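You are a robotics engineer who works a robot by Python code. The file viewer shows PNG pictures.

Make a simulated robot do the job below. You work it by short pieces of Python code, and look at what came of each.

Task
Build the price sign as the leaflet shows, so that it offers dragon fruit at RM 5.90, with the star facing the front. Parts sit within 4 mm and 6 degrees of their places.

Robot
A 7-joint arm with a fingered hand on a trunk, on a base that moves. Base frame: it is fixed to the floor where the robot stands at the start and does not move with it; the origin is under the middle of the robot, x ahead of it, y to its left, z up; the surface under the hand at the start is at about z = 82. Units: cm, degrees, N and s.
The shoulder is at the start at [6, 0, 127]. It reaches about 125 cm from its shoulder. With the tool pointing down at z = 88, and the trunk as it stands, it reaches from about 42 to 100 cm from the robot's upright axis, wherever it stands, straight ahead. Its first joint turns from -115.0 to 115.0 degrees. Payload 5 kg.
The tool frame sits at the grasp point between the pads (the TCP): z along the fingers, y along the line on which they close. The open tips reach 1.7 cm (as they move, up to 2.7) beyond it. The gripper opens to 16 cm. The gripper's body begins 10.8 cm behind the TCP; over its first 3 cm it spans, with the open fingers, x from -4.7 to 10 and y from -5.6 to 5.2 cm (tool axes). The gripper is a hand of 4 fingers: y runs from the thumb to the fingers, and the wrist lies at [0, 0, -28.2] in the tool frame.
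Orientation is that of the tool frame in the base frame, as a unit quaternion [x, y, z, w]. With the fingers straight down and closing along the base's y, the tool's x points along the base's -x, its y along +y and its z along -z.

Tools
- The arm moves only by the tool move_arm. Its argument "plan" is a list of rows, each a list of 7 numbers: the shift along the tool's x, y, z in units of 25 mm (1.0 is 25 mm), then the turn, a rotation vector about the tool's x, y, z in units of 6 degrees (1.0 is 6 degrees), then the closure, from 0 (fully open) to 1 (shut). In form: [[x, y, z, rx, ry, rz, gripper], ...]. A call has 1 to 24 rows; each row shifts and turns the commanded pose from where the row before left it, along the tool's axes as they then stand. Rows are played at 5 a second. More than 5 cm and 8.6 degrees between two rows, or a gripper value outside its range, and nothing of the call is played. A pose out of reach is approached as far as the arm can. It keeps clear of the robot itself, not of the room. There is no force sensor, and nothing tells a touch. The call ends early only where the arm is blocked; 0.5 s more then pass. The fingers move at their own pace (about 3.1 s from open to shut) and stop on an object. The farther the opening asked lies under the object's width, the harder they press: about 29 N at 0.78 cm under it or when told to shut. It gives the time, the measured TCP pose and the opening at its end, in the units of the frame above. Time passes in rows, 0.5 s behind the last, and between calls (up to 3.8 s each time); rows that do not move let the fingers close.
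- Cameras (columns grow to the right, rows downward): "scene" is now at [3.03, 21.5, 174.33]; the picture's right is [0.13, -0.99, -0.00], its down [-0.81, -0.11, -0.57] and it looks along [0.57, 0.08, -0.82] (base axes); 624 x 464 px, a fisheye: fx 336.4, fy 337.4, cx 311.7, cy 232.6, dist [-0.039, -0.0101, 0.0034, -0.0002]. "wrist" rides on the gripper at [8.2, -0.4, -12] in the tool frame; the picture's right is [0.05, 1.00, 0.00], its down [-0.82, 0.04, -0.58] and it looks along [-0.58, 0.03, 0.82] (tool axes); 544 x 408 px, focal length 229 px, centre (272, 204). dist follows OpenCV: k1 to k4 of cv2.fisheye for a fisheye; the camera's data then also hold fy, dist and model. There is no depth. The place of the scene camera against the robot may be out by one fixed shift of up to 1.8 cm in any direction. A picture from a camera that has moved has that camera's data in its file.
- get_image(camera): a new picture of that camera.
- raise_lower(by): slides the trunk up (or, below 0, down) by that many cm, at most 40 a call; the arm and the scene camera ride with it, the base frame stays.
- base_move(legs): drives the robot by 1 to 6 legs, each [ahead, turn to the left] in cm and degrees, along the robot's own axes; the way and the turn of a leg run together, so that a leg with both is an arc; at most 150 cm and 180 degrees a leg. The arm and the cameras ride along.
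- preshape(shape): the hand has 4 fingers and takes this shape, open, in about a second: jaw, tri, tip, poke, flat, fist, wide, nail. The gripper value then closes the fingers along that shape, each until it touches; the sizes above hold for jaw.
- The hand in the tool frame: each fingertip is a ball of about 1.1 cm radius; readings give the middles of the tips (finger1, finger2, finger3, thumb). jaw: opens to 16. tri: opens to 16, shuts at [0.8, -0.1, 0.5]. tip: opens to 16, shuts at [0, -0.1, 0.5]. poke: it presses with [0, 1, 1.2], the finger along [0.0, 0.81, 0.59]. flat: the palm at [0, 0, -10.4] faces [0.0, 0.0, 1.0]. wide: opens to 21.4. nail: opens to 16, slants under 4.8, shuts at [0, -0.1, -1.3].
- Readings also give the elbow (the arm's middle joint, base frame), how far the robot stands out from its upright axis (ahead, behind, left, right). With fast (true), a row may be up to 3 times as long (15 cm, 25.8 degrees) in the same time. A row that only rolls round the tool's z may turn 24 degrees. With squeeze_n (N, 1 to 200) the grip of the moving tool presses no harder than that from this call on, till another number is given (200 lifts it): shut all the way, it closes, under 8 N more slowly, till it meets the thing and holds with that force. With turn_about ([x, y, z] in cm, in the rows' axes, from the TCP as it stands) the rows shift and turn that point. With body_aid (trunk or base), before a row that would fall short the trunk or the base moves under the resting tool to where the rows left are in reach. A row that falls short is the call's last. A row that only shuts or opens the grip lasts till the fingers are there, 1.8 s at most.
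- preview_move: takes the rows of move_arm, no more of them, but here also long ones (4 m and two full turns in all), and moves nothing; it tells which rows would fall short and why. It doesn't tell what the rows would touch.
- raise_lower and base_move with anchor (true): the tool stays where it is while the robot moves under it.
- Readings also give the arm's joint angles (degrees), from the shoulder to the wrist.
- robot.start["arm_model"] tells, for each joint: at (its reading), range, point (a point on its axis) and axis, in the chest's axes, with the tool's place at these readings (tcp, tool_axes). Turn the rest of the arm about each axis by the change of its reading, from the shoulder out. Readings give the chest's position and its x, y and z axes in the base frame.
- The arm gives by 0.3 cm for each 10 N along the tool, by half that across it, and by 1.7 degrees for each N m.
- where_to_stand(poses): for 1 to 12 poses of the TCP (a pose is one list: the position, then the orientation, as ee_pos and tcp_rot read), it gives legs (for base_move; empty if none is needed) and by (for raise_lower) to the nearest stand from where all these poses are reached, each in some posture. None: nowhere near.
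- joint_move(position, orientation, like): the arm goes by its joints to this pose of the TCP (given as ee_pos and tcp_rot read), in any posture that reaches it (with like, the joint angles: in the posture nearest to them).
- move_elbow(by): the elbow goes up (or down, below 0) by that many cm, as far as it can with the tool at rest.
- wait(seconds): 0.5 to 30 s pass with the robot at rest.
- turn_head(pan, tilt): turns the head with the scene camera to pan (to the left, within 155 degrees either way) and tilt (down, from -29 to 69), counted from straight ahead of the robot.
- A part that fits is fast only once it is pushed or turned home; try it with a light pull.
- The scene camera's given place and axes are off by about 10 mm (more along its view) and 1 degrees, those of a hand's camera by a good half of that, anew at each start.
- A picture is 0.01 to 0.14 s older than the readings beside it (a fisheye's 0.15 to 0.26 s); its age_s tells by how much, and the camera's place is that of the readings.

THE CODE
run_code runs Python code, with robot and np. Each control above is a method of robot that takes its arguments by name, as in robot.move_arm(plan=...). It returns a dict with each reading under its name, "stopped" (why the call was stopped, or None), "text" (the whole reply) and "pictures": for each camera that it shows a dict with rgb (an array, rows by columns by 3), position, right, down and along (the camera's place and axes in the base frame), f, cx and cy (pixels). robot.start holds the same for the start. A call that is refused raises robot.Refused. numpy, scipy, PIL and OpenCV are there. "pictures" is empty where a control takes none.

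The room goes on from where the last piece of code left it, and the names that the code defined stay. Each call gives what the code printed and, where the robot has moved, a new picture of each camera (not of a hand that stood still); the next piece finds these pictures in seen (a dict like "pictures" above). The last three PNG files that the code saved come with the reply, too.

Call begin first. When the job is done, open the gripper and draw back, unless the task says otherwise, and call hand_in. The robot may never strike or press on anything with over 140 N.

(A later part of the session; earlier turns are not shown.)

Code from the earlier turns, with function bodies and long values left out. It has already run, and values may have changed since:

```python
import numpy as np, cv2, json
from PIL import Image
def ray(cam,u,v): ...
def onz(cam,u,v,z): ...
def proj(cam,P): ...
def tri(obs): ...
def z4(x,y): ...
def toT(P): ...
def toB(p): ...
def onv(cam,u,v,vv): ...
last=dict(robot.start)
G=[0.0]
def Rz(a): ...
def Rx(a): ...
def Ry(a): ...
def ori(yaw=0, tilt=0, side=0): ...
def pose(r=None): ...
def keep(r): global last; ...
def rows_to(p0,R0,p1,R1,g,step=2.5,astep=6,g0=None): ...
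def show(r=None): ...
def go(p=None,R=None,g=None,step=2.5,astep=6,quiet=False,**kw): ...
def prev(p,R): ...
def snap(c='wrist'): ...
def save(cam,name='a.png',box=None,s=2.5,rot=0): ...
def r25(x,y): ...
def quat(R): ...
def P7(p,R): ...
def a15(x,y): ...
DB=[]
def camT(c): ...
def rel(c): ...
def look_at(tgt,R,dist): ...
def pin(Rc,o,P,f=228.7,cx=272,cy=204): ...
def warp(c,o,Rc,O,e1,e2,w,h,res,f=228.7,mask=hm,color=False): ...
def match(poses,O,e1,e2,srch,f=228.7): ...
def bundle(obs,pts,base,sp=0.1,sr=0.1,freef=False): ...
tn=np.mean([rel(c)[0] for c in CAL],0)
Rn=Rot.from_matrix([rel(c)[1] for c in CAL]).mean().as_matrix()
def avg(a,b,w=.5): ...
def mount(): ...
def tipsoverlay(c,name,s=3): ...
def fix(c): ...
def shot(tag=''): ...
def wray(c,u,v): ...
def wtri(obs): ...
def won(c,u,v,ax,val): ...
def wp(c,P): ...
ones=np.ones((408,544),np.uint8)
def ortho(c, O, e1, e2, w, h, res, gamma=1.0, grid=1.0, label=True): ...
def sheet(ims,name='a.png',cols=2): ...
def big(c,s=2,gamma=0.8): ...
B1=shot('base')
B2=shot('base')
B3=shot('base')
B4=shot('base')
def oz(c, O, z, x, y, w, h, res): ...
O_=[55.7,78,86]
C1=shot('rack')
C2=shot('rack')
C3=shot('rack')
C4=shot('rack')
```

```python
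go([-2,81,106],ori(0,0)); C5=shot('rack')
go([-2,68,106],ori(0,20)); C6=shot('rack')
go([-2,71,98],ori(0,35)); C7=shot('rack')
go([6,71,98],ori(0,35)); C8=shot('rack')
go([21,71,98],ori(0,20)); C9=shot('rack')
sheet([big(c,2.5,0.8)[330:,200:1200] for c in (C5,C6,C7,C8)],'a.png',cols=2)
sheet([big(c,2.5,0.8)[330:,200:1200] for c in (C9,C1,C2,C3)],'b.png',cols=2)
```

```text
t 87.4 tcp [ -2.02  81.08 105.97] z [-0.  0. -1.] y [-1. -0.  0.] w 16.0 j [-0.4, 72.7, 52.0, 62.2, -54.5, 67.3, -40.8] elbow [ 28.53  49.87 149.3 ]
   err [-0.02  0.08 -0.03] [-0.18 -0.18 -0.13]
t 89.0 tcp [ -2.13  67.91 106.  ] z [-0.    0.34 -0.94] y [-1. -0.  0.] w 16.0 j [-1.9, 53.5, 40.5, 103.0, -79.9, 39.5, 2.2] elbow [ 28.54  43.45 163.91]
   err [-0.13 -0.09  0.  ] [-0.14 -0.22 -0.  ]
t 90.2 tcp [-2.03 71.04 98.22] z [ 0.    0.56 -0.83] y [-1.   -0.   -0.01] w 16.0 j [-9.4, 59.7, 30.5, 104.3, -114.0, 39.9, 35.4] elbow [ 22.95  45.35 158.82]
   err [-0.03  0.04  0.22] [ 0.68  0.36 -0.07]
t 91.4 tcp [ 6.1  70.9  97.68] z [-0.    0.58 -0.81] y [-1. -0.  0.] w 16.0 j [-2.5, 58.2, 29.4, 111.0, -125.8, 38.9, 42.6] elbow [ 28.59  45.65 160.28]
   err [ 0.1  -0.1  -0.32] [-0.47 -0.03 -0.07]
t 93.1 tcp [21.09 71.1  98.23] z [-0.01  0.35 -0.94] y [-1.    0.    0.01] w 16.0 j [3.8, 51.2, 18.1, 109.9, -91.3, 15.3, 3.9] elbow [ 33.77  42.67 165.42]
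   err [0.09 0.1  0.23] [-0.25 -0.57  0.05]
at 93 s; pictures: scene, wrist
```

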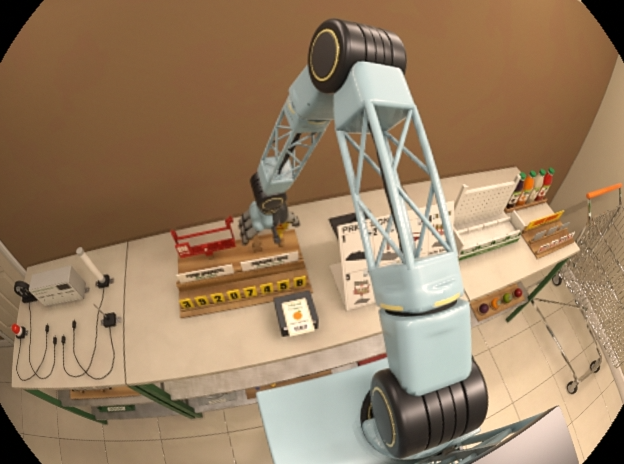

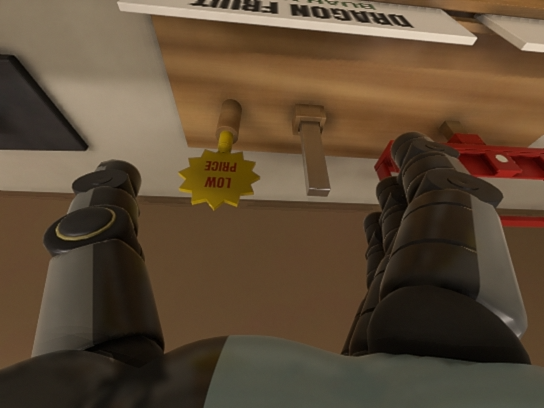

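```python
sheet([big(c,2,0.8)[200:,120:1000] for c in (C5,C6,C7,C8)],'a.png',cols=2)
sheet([big(c,2,0.8)[200:,120:1000] for c in (C9,C1,C2,C3)],'b.png',cols=2)
```

```text
at 93 s; pictures: a.png, b.png
```

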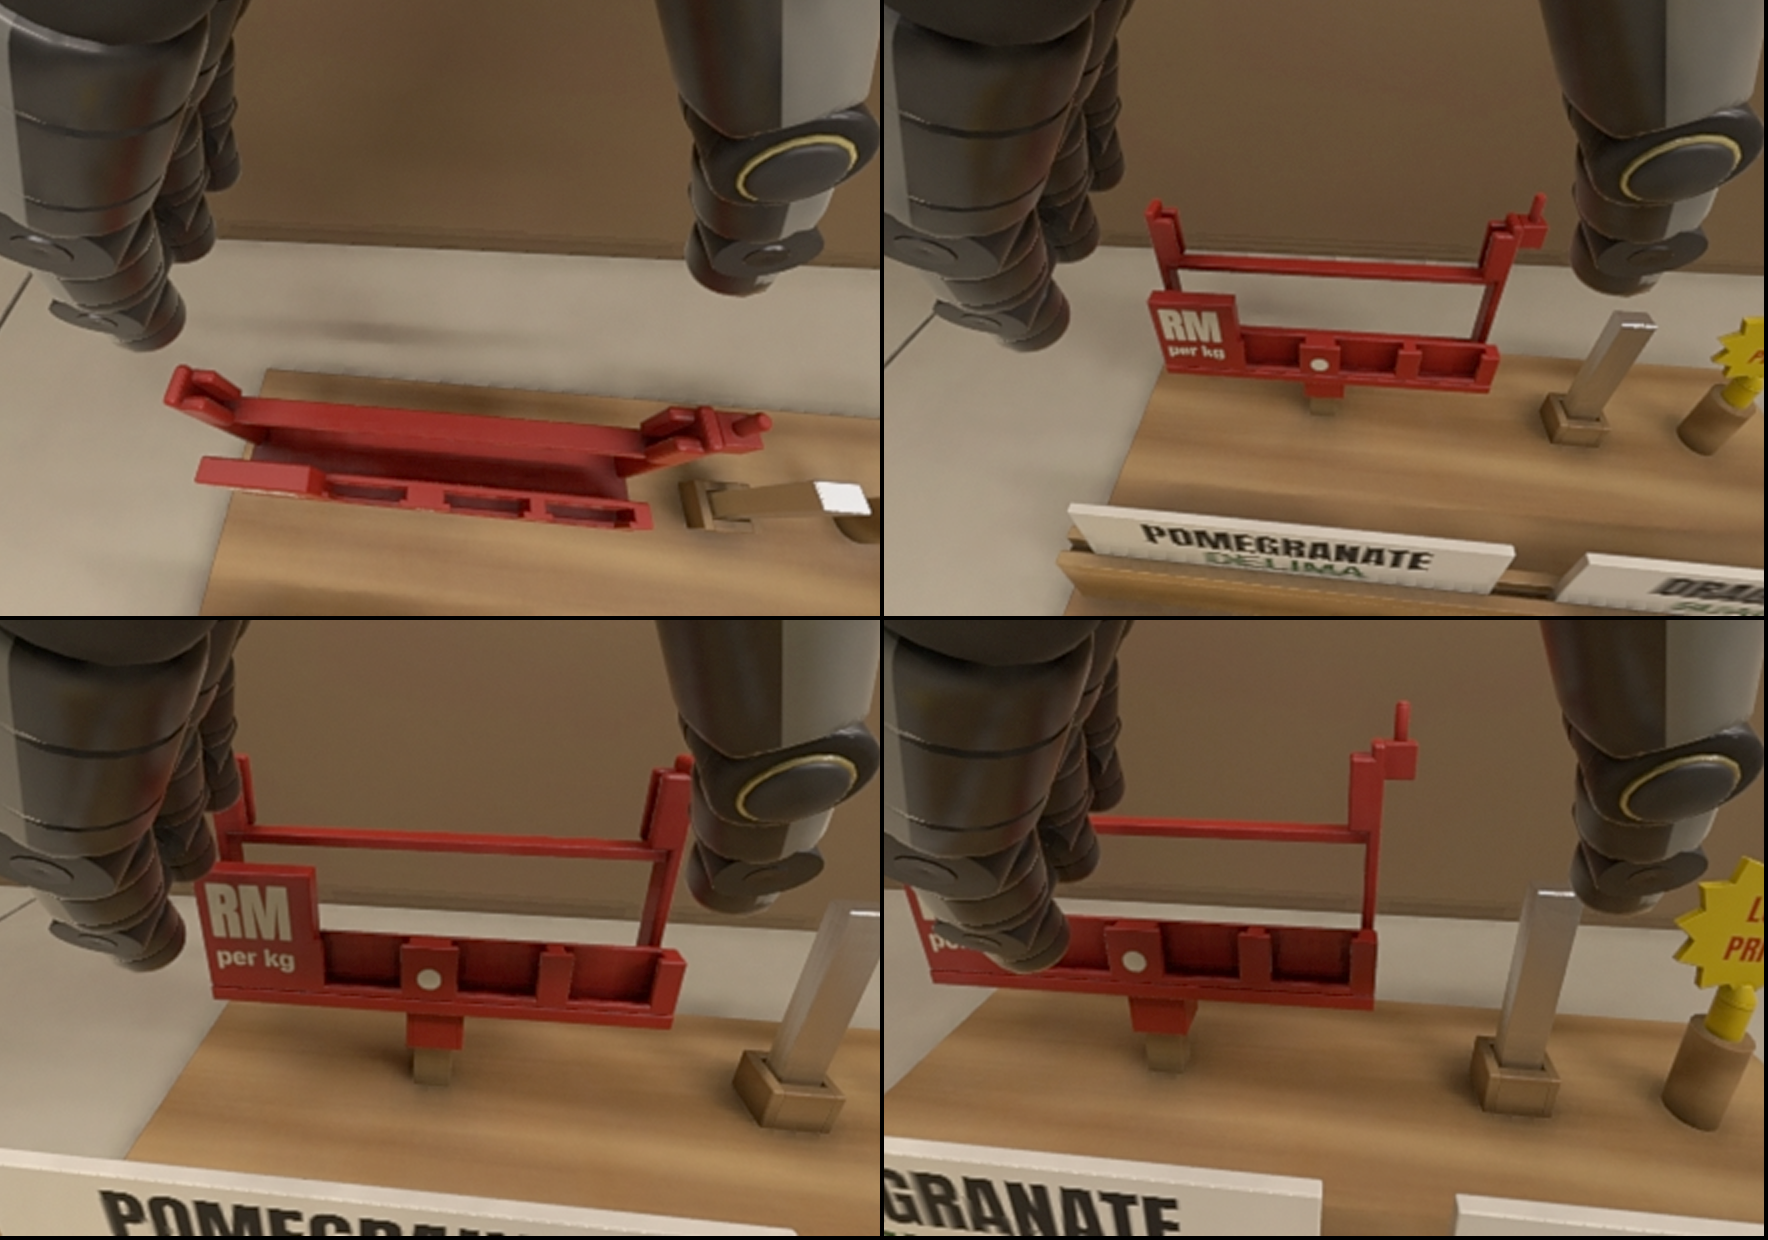

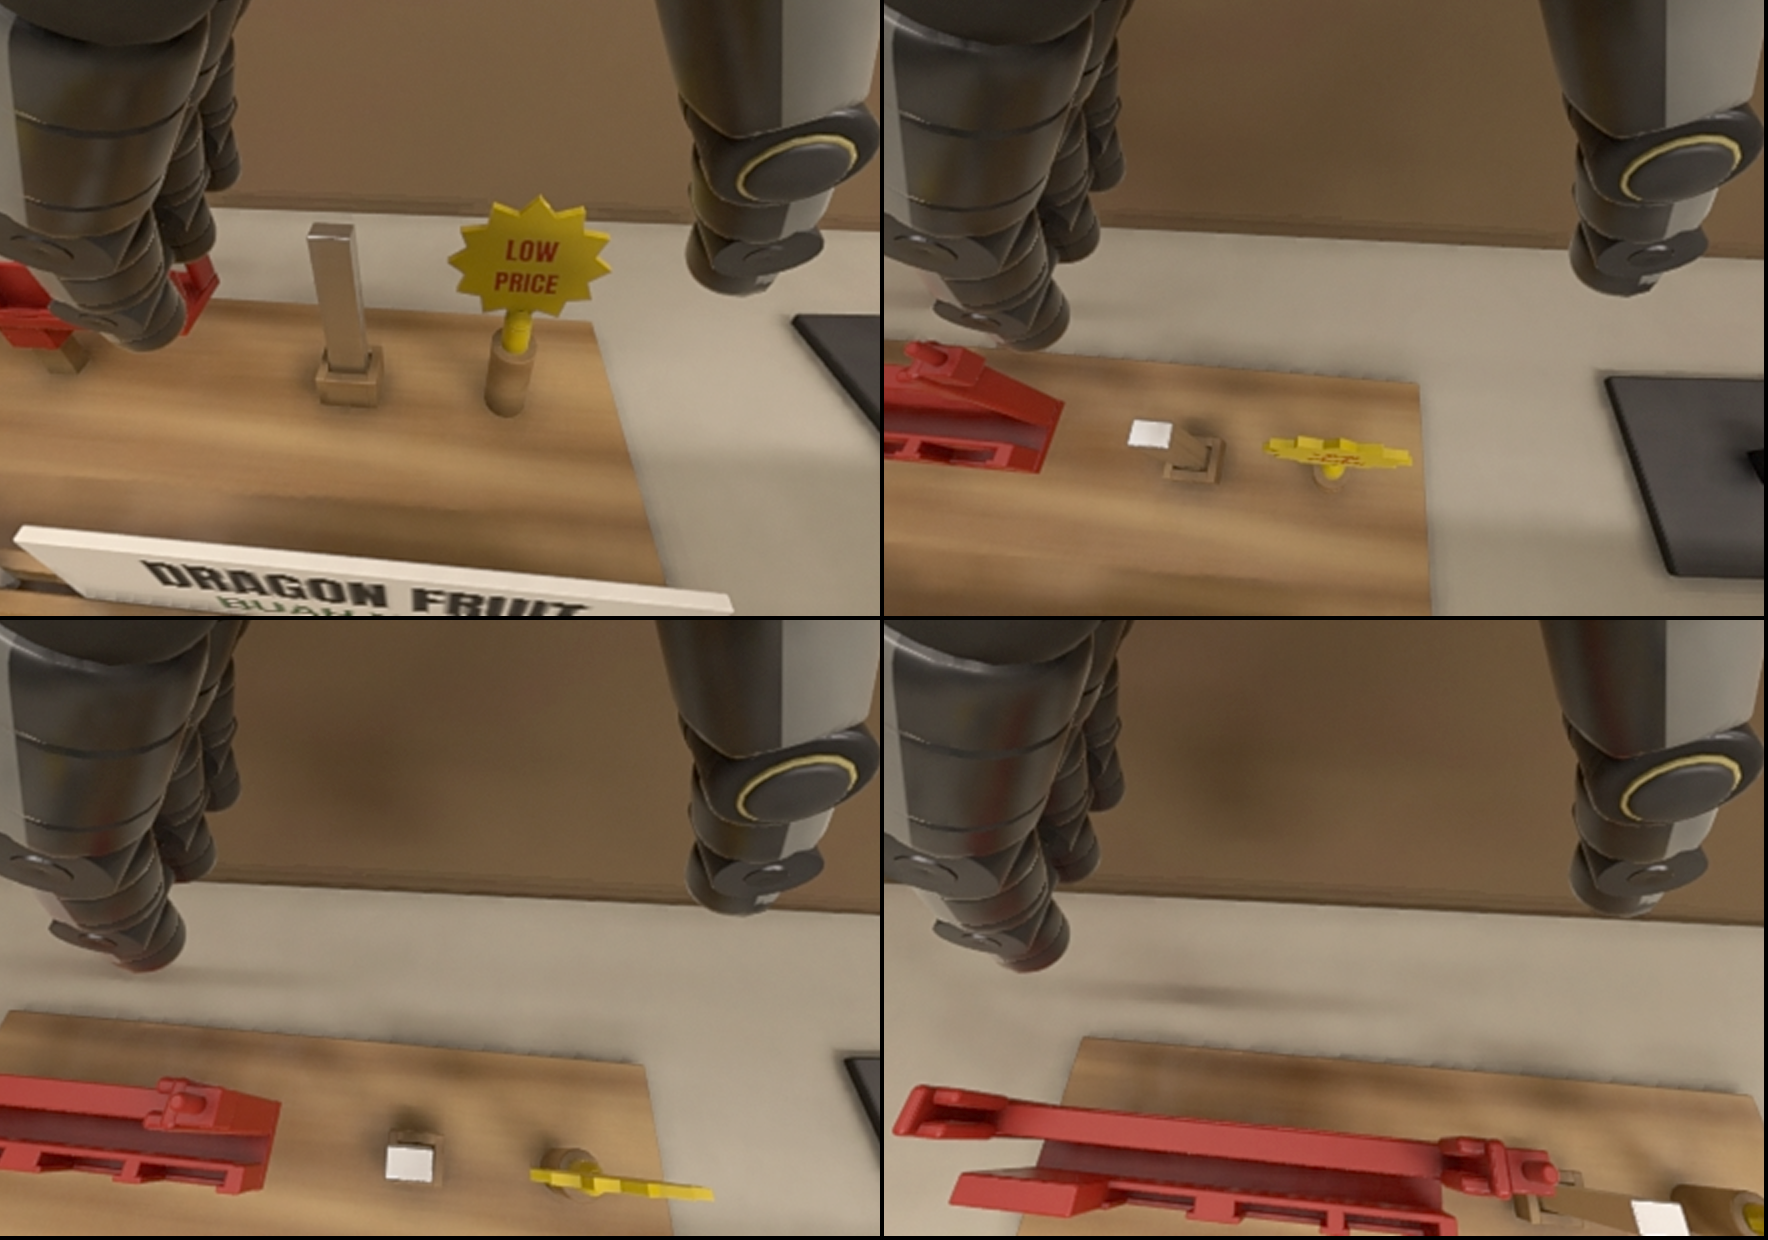

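```python
def sp(c,x,y):
    x=x%884+120;y=y%620+200
    return (c,543-((x+.5)/2-.5),407-((y+.5)/2-.5))
pt={'posttop':[sp(C1,1150,433),sp(C2,410,1163),sp(C5,842,498),sp(C9,332,231),sp(C6,1635,320)],
'pintop':[sp(C5,762,421),sp(C6,1539,197),sp(C8,1402,704),sp(C3,1548,1172),sp(C2,181,1102),sp(C1,915,351)],
'dot':[sp(C6,1319,365),sp(C7,428,979),sp(C8,1134,961)],
'RM_TL':[sp(C5,195,481),sp(C6,1148,302),sp(C3,950,1206)],
'RM_TR':[sp(C5,309,490),sp(C6,1235,306),sp(C7,316,876),sp(C3,1074,1214)],
'FR_bot':[sp(C6,1490,393),sp(C7,671,1030),sp(C8,1374,1010)],
'FL_bot':[sp(C6,1168,372),sp(C7,213,998),sp(C8,931,982)],
'FR_top':[sp(C5,652,529),sp(C6,1498,355),sp(C7,685,961),sp(C8,1377,941)],
'sockBL':[sp(C6,1306,396),sp(C7,409,1046),sp(C8,1132,1031)],
'sockBR':[sp(C6,1341,398),sp(C7,461,1049),sp(C8,1185,1034)],
'startop':[sp(C9,541,196),sp(C2,594,1184),sp(C1,1340,443)],
'starL':[sp(C9,448,261),sp(C2,530,1180),sp(C1,1263,452),sp(C8,1675,923)],
'starR':[sp(C9,612,268),sp(C2,713,1200),sp(C1,1411,467)],
'cardL':[sp(C9,14,540),sp(C6,1586,565),sp(C8,1457,1205)],
}
for k,o in pt.items(): print(k,*wtri(o))
```

```text
posttop [15.95 75.44 94.73] [0.09 0.08 0.05 0.04 0.05]
pintop [  8.82  76.76 102.09] [0.11 0.03 0.06 0.04 0.13 0.1 ]
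dot [-2.4  73.84 90.9 ] [0.03 0.05 0.02]
RM_TL [-12.5   74.16  95.46] [0.1  0.04 0.08]
RM_TR [-7.37 74.18 95.53] [0.07 0.07 0.06 0.05]
FR_bot [ 8.46 73.74 89.13] [0.06 0.03 0.04]
FL_bot [-12.39  73.92  88.98] [0.09 0.07 0.04]
FR_top [ 8.23 73.85 92.69] [0.07 0.09 0.05 0.07]
sockBL [-3.24 74.57 86.2 ] [0.06 0.01 0.05]
sockBR [-0.7  74.81 85.96] [0.05 0.05 0.01]
startop [24.36 75.31 96.8 ] [0.7  1.24 0.57]
starL [21.25 75.16 93.5 ] [0.04 0.01 0.09 0.11]
starR [28.61 74.9  93.82] [0.1  0.21 0.12]
cardL [ 9.18 63.91 92.38] [0.04 0.09 0.12]
at 93 s; pictures: none, as the robot has not moved
```

```python
X=[1,0,0];Y=[0,1,0];ZZ=[0,0,1]
sheet([ortho(C7,[-2,73.85,90.5],X,ZZ,26,13,0.016,0.7),ortho(C6,[-1,76,98],X,ZZ,26,10,0.016,0.7)],'a.png',cols=1)
sheet([ortho(C5,[-2,75,92.7],X,Y,26,7,0.016,0.7),ortho(C5,[-2,76,95.6],X,Y,26,7,0.016,0.7),ortho(C3,[-2,76,99.8],X,Y,26,5,0.016,0.7),ortho(C4,[-2,76,99.8],X,Y,26,5,0.016,0.7)],'b.png',cols=1)
sheet([ortho(C8,[7,76,97],X,ZZ,10,12,0.016,0.7),ortho(C9,[20.5,74.9,90.5],X,ZZ,18,16,0.02,0.7)],'c.png',cols=2)
```

```text
at 93 s; pictures: a.png, b.png, c.png
```

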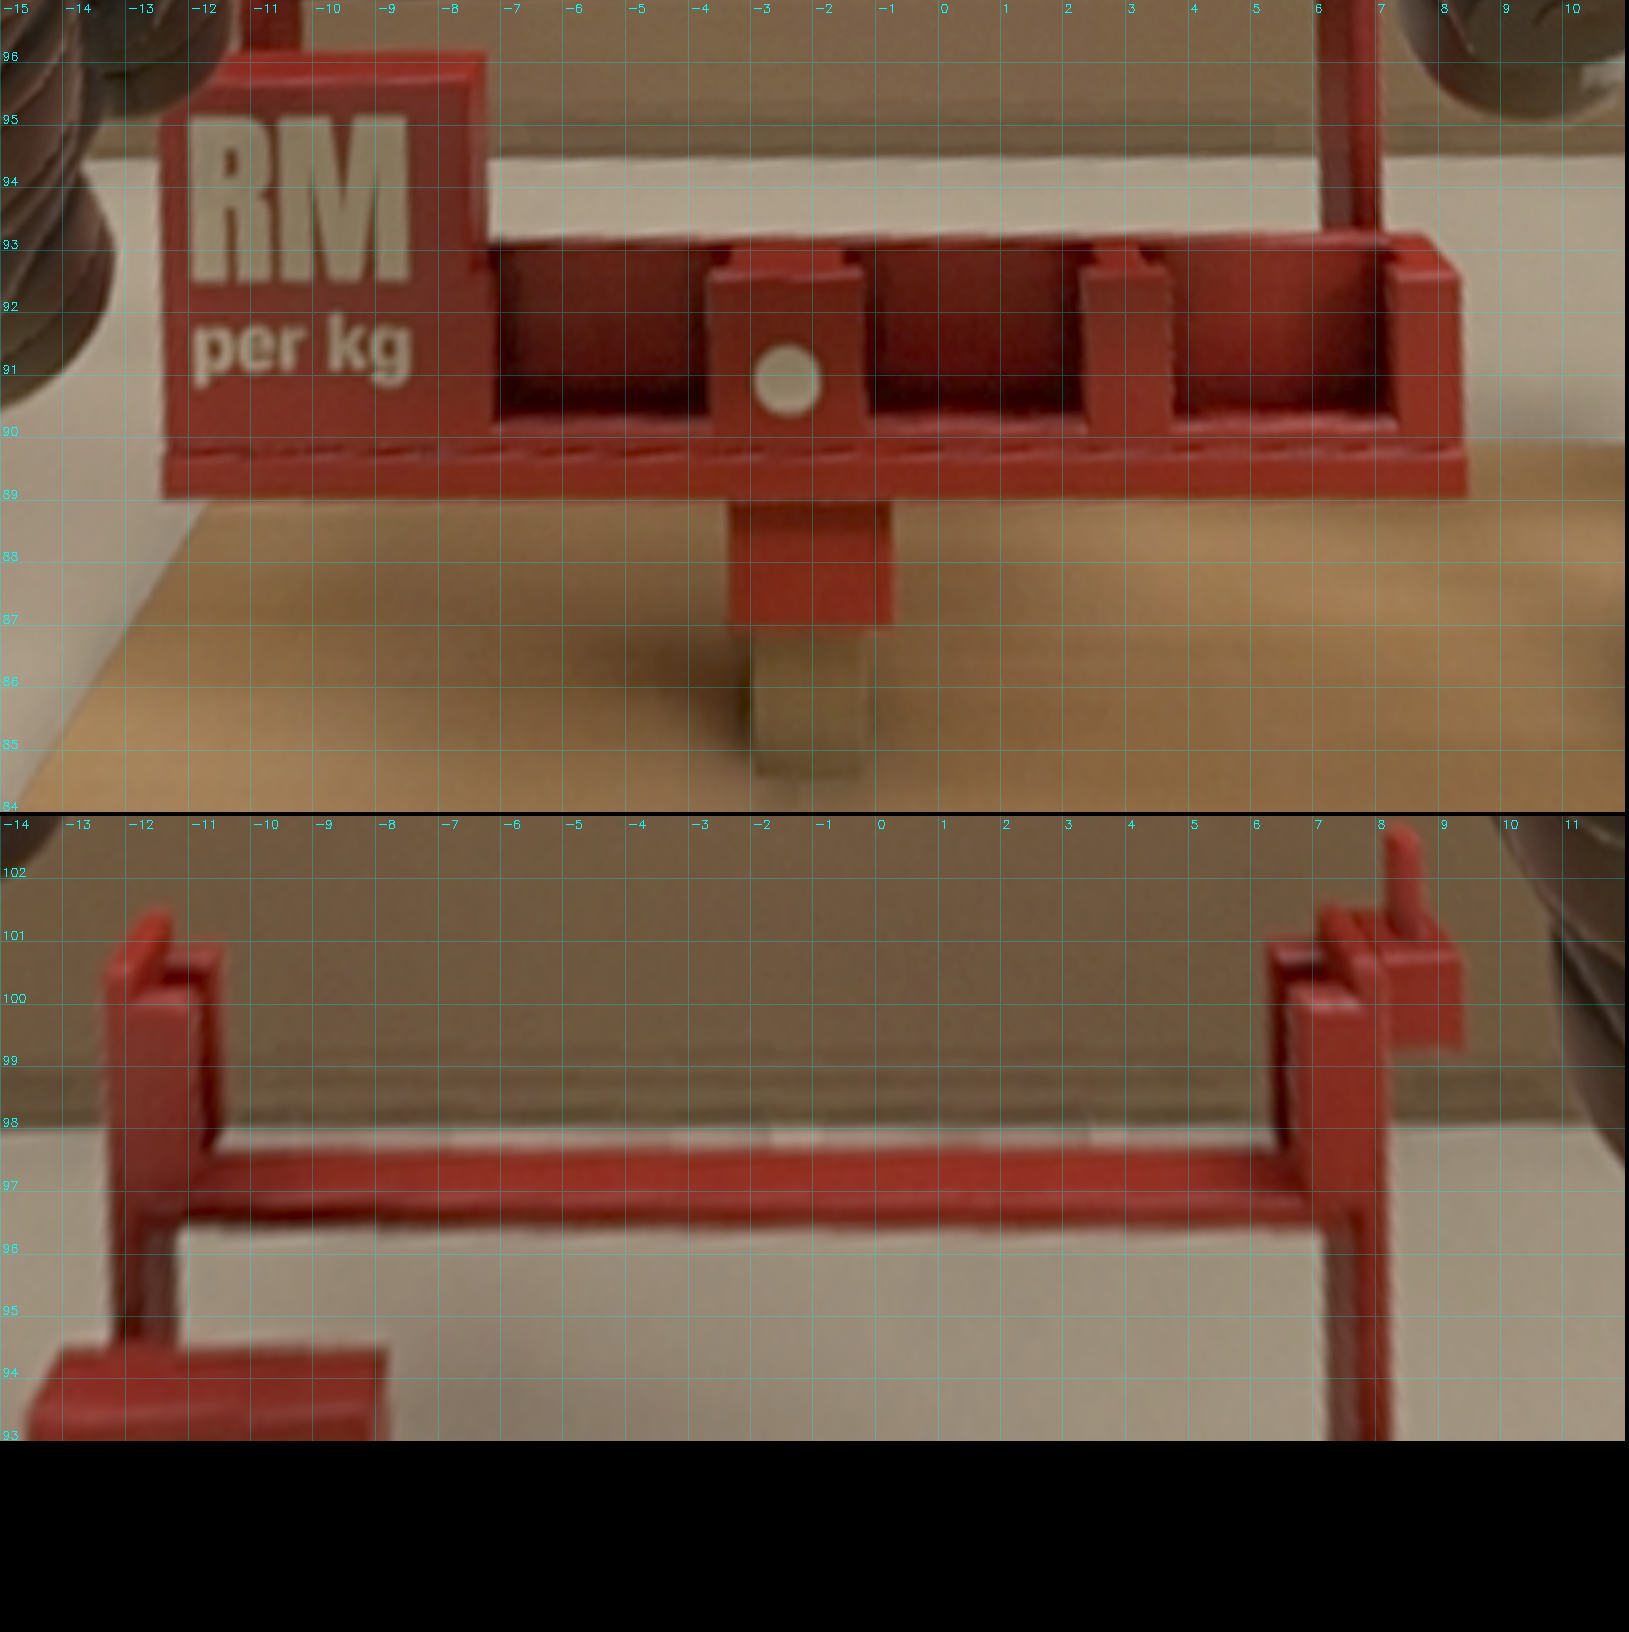

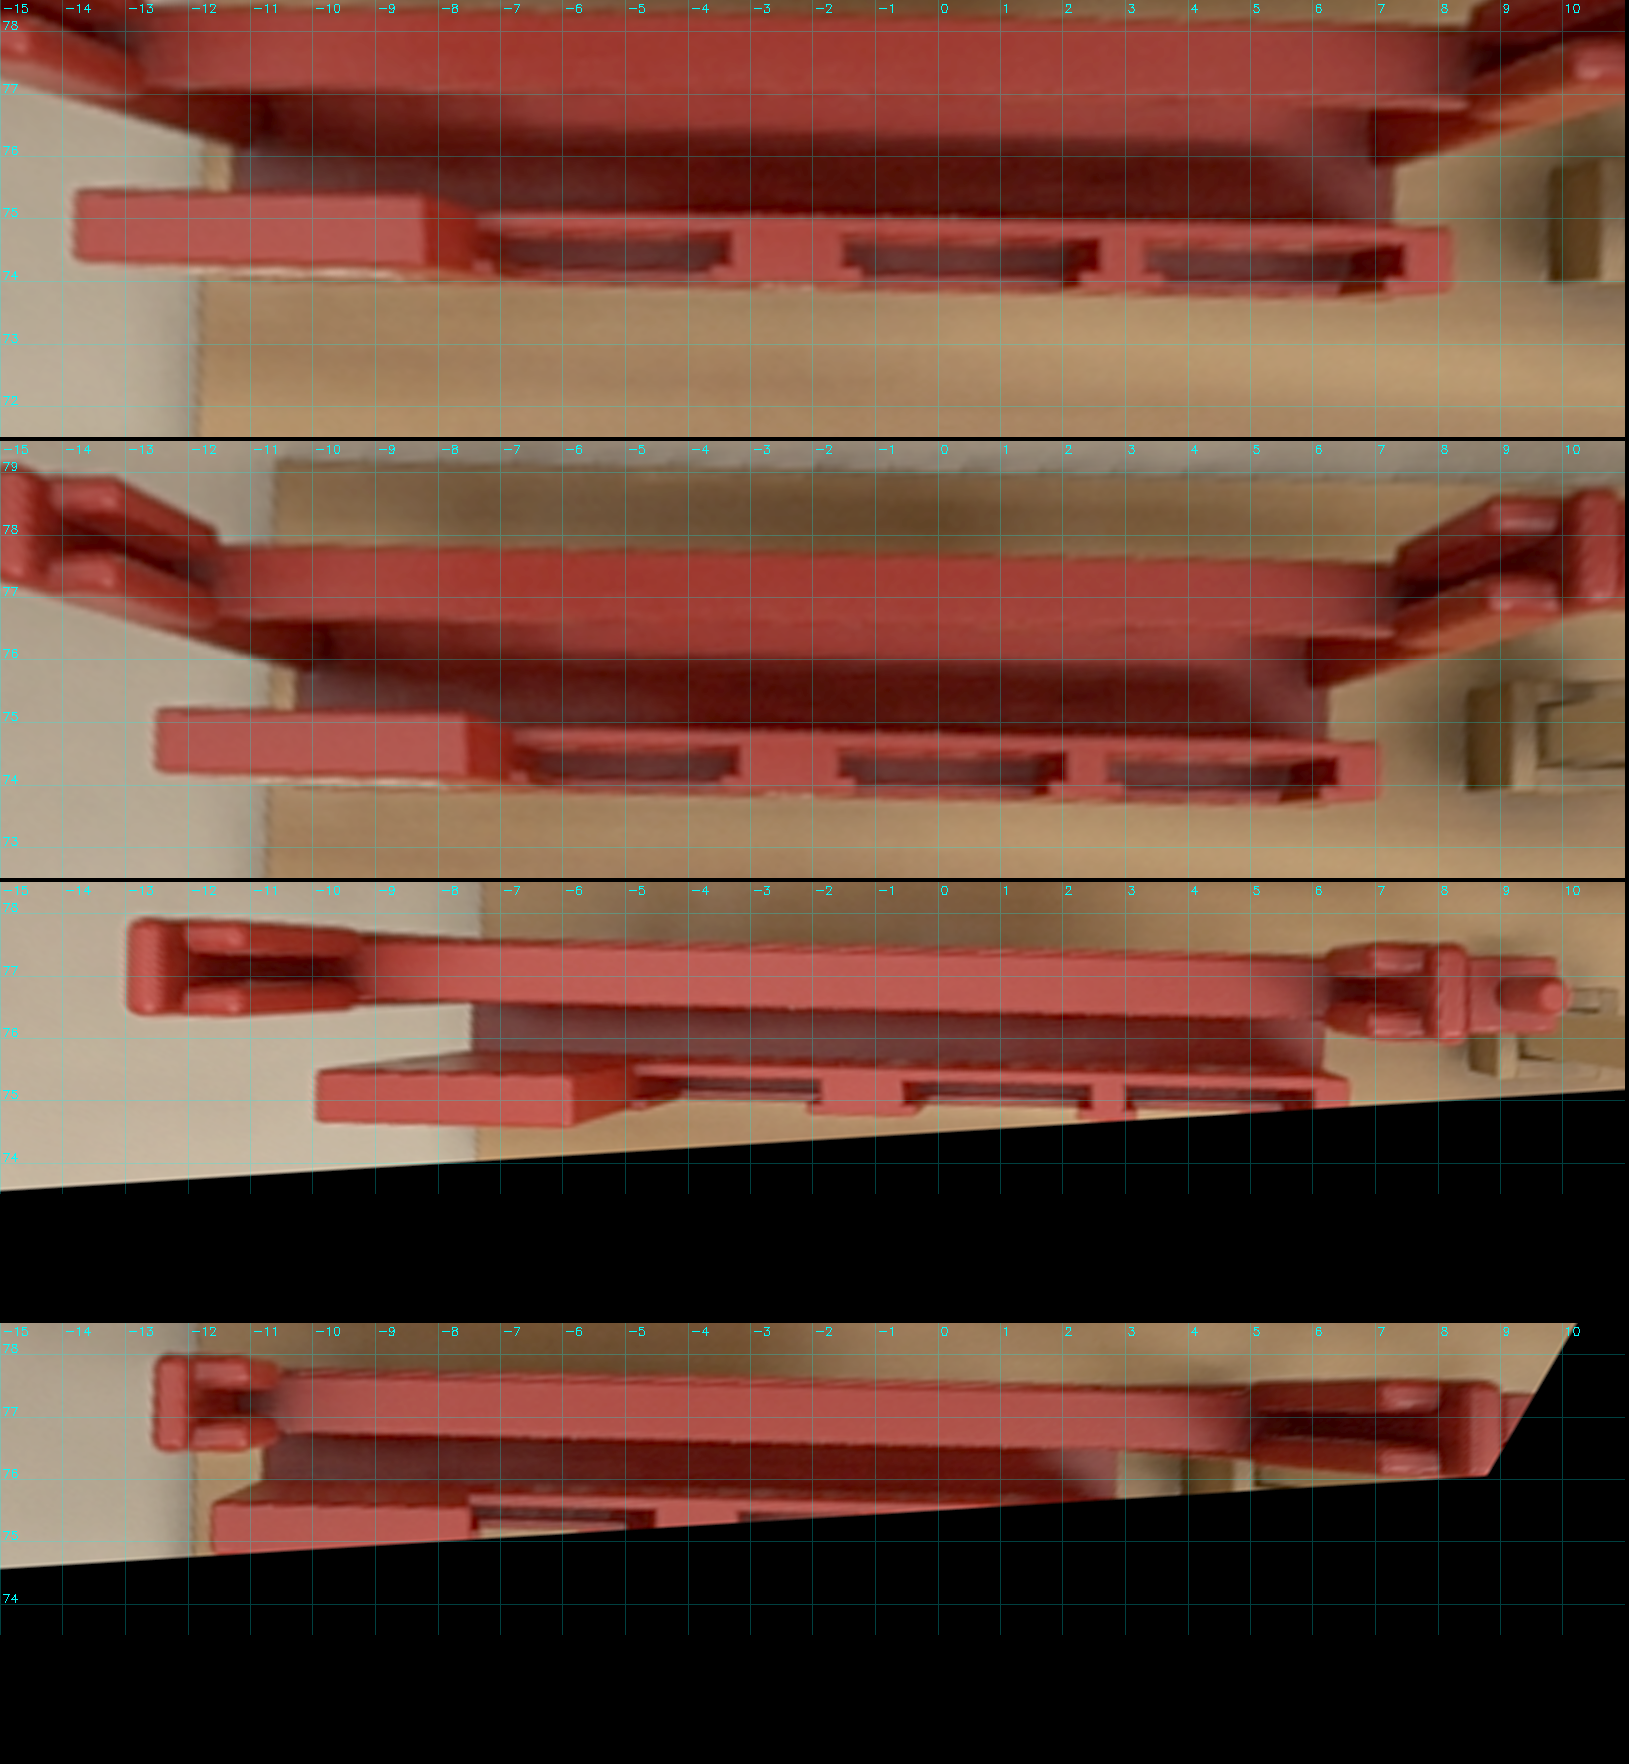

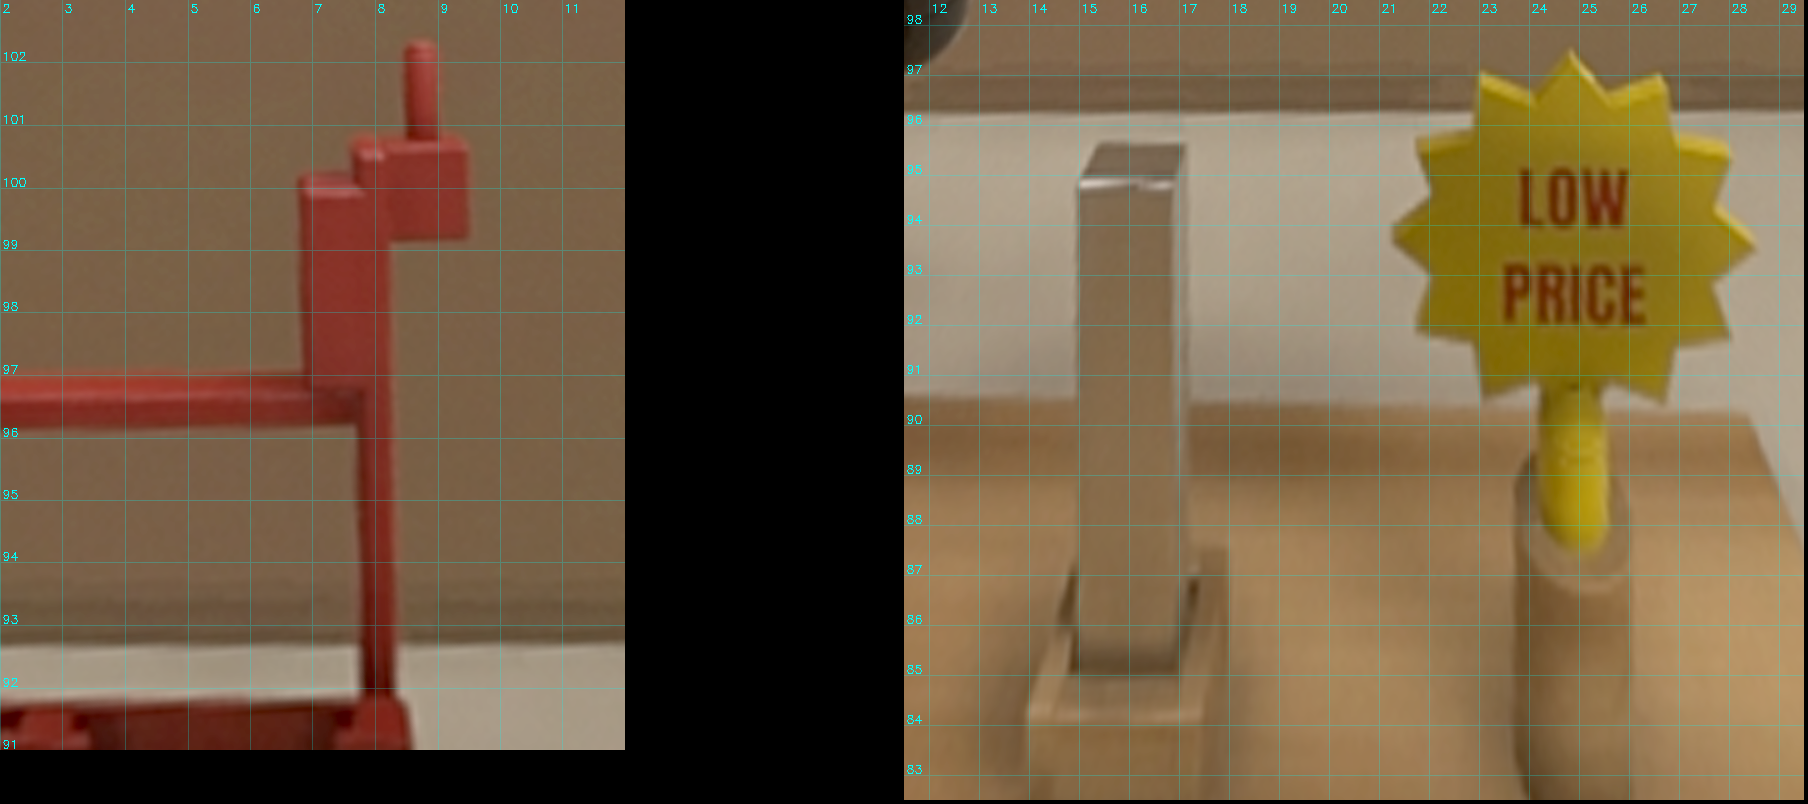

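```python
go([20,62,101],ori(0,0)); D1=shot('card')
go([19,70,102],ori(0,0)); D2=shot('card')
go([20,55,100],ori(0,15)); D3=shot('digit')
go([4,54,98],ori(0,10)); D4=shot('digit')
go([-2,51,91],ori(0,15)); D5=shot('digit')
go([-2,54,98],ori(0,0))
go([-2,60,98],ori(0,0)); D6=shot('digit')
sheet([big(c,2,0.8)[200:,120:1000] for c in (D1,D2,D3,D4)],'a.png',cols=2)
sheet([big(c,2,0.8)[200:,120:1000] for c in (D5,D6)],'b.png',cols=2)
```

```text
t 94.3 tcp [ 19.92  62.02 101.03] z [ 0.01  0.   -1.  ] y [-1.   -0.   -0.01] w 16.0 j [17.3, 52.9, 37.8, 109.7, -54.7, 37.3, -34.2] elbow [ 42.42  42.06 164.29]
   err [-0.08  0.02  0.03] [-0.15  0.29 -0.24]
t 95.5 tcp [ 19.07  69.99 101.9 ] z [ 0.   -0.01 -1.  ] y [-1.  0. -0.] w 16.0 j [16.8, 58.4, 40.5, 96.4, -50.4, 46.0, -42.1] elbow [ 42.59  44.52 160.43]
   err [ 0.07 -0.01 -0.1 ] [0.65 0.15 0.12]
t 97.4 tcp [19.92 55.01 99.86] z [-0.    0.26 -0.97] y [-1.  0.  0.] w 16.0 j [3.4, 43.2, 21.0, 129.6, -110.5, 17.9, 29.6] elbow [ 33.04  38.58 170.54]
   err [-0.08  0.01 -0.14] [-0.15 -0.25  0.14]
t 99.4 tcp [ 4.24 54.07 97.79] z [ 0.    0.18 -0.98] y [-1.  0. -0.] w 16.0 j [-9.4, 49.4, 25.7, 118.4, -78.1, 24.4, 10.3] elbow [ 24.11  40.99 166.82]
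   err [ 0.24  0.07 -0.21] [-0.31  0.14  0.22]
t 100.7 tcp [-2.25 50.9  91.03] z [ 0.    0.25 -0.97] y [-1.  0.  0.] w 16.0 j [-21.4, 56.4, 21.0, 116.7, -100.4, 25.5, 39.9] elbow [ 15.07  41.63 161.01]
   err [-0.25 -0.1   0.03] [ 0.28 -0.02  0.06]
t 101.9 tcp [-1.87 53.99 98.08] z [ 0.  0. -1.] y [-1.   -0.01 -0.  ] w 16.0 j [-4.7, 56.4, 37.3, 107.8, -57.7, 36.9, -11.5] elbow [ 26.39  44.55 161.71]
   err [ 0.13 -0.01  0.08] [-0.22  0.07 -0.6 ]
t 102.8 tcp [-2.12 59.99 97.89] z [-0.   -0.01 -1.  ] y [-1.  0.  0.] w 16.0 j [-2.6, 60.6, 39.2, 98.9, -54.6, 42.2, -19.2] elbow [ 27.77  46.12 158.68]
   err [-0.12 -0.01 -0.11] [ 0.47 -0.03  0.12]
at 103 s; pictures: scene, wrist, a.png, b.png
```

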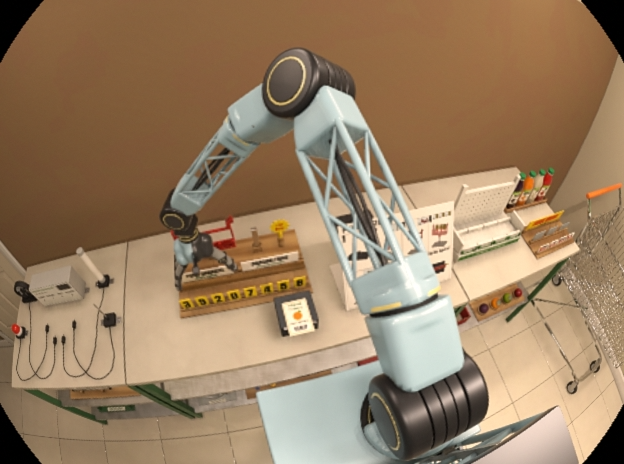

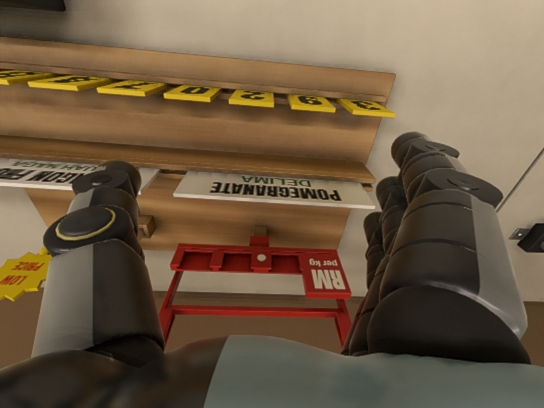

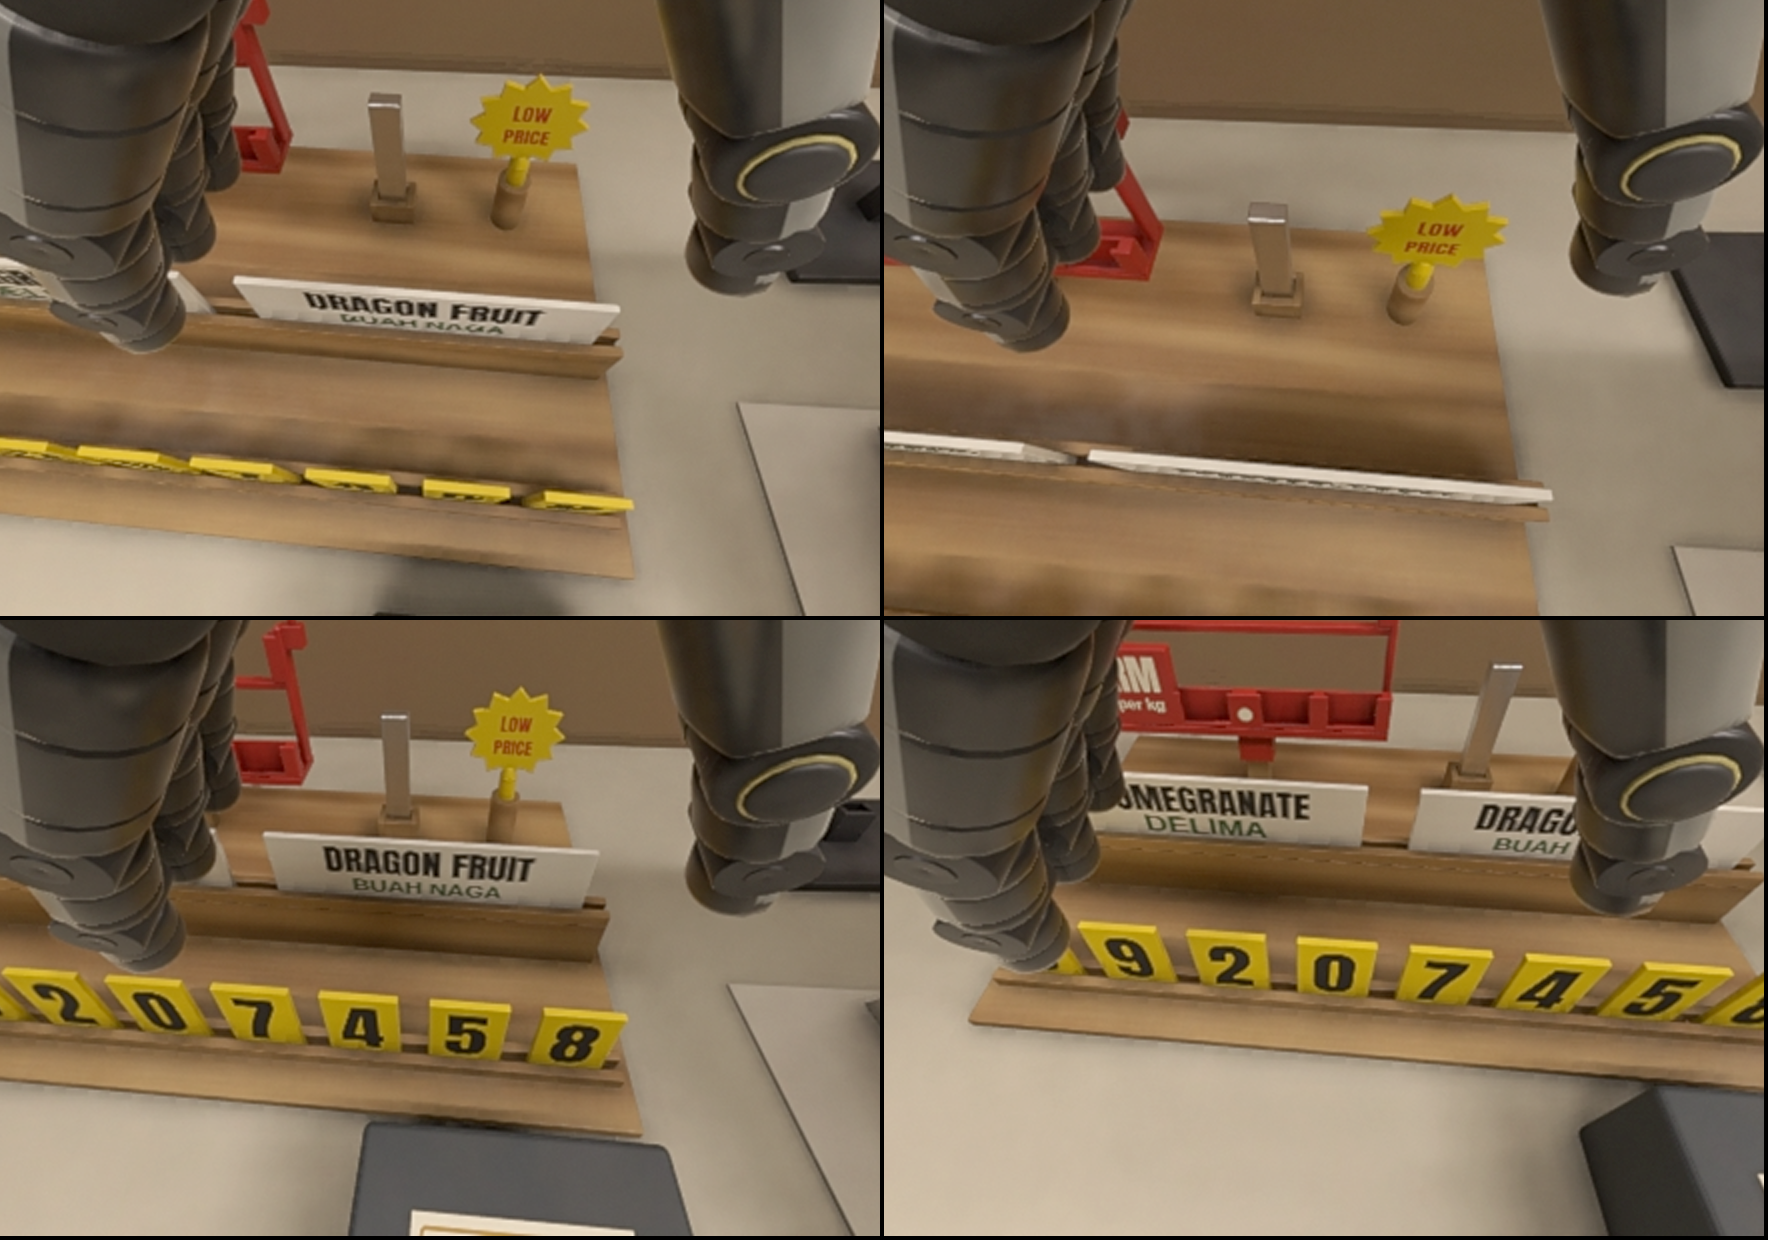

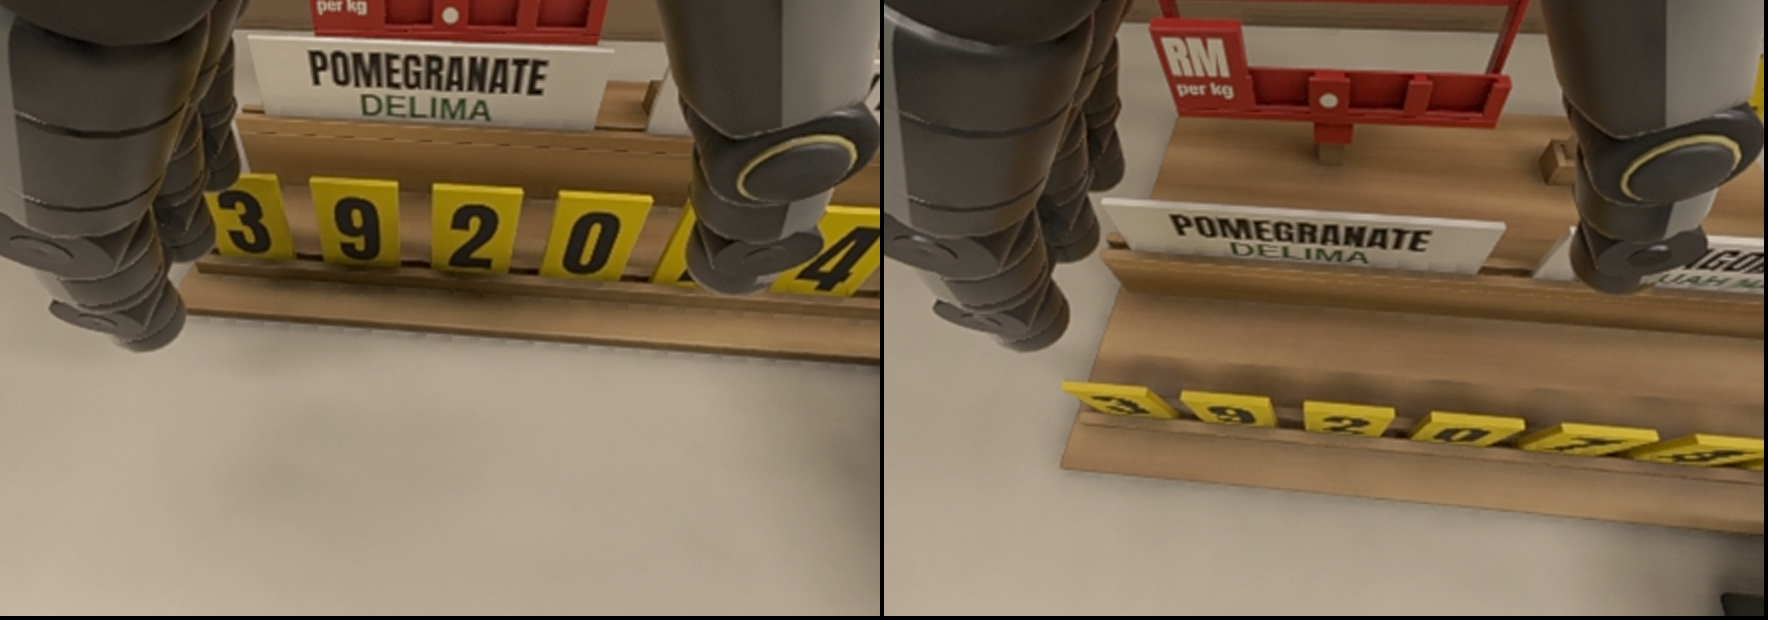

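```python
pt={'9TL':[sp(D4,1078,928),sp(D5,311,185),sp(D6,1181,397)],'9TR':[sp(D4,1157,933),sp(D5,398,189),sp(D6,1270,403)],
'0TL':[sp(D4,1297,944),sp(D5,557,199),sp(D6,1429,419),sp(D3,106,981)],'0TR':[sp(D4,1378,948),sp(D5,652,203),sp(D6,1525,426),sp(D3,183,985)],
'5TL':[sp(D1,423,486),sp(D3,430,1007),sp(D4,1641,970)],'5TR':[sp(D1,509,492),sp(D3,510,1011),sp(D4,1733,976)],
'cTL':[sp(D1,234,282),sp(D2,1089,460),sp(D3,263,836),sp(C9,14,540)],'cTR':[sp(D1,620,312),sp(D2,1553,501),sp(D3,599,855),sp(C9,733,613)]}
for k,o in pt.items(): print(k,*wtri(o))
go([6,52,108],ori(0,0),step=3.5)
def grip(g,n=2,**kw):
    G[0]=g; r=keep(robot.move_arm(plan=[[0,0,0,0,0,0,float(g)]]*n,**kw)); print('w',r['grip_width'],r['fingertips']); return r
ims=[ortho(D5,[-2,54,86],X,ZZ,18,8,0.022,0.7)]
for sh in ('jaw','tri','tip','nail'):
    keep(robot.preshape(shape=sh)); print(sh,last['fingertips']); G[0]=0
    grip(0.75,3); grip(0.97,2); c=shot(sh); ims.append(big(c,1.5,0.6))
sheet(ims,'a.png',cols=2) if False else None
sheet(ims[1:],'a.png',cols=2); sheet(ims[:1],'b.png',cols=1)
```

```text
9TL [-8.52 56.44 88.54] [0.02 0.01 0.01]
9TR [-4.42 56.45 88.49] [0.05 0.05 0.01]
0TL [ 2.73 56.13 88.69] [0.16 0.08 0.05 0.11]
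0TR [ 6.84 56.1  88.74] [0.09 0.09 0.03 0.1 ]
5TL [19.56 55.72 88.71] [0.05 0.05 0.02]
5TR [23.55 55.64 88.94] [0.08 0.1  0.11]
cTL [ 9.25 63.82 92.4 ] [0.09 0.04 0.04 0.04]
cTR [28.78 63.46 92.37] [0.08 0.01 0.07 0.02]
t 104.2 tcp [  6.02  52.08 108.08] z [-0.    0.01 -1.  ] y [-1. -0.  0.] w 16.0 j [7.7, 44.6, 44.4, 118.0, -51.7, 38.6, -18.4] elbow [ 34.23  38.48 170.63]
   err [0.02 0.08 0.08] [-0.29 -0.15 -0.13]
jaw [[2.94, 8.96, 0.67], [0.0, 8.94, 0.59], [-3.0, 9.02, 0.61], [0.02, -9.21, 0.37]]
w 3.91 [[2.98, 3.04, 0.58], [-0.03, 2.96, 0.69], [-3.04, 3.01, 0.64], [0.01, -3.18, 0.35]]
w 0.44 [[3.02, 1.25, 0.54], [-0.03, 1.25, 0.62], [-3.05, 1.33, 0.56], [-0.01, -1.44, 0.38]]
tri [[3.0, 8.86, 0.69], [-0.08, 8.63, 0.74], [-2.94, 12.13, -1.24], [-0.01, -8.72, 0.57]]
w 3.98 [[3.07, 3.03, 0.64], [-0.01, 3.14, 0.73], [-3.01, 12.54, -1.51], [0.0, -3.31, 0.44]]
w 0.45 [[3.0, 1.31, 0.53], [0.06, 1.26, 0.69], [-3.04, 12.44, -1.45], [-0.01, -1.38, 0.38]]
tip [[3.01, 12.06, -1.13], [-0.02, 8.86, 0.76], [-3.02, 12.48, -1.54], [0.01, -8.87, 0.6]]
w 4.13 [[2.97, 12.39, -1.48], [0.05, 3.05, 0.63], [-3.07, 12.2, -1.16], [0.04, -3.18, 0.38]]
w 0.56 [[3.03, 12.01, -1.13], [0.06, 1.14, 0.62], [-2.99, 12.34, -1.45], [0.0, -1.55, 0.28]]
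nail [[2.93, 12.1, -1.2], [0.02, 8.93, 0.64], [-3.0, 12.49, -1.5], [0.02, -8.8, 0.57]]
w 3.88 [[2.95, 12.46, -1.54], [0.04, 3.0, -1.22], [-2.98, 12.07, -1.12], [0.02, -3.27, -1.34]]
w 0.48 [[2.98, 12.38, -1.37], [0.0, 1.3, -1.26], [-3.0, 12.41, -1.4], [0.03, -1.49, -1.42]]
at 129 s; pictures: scene, wrist, a.png, b.png
```

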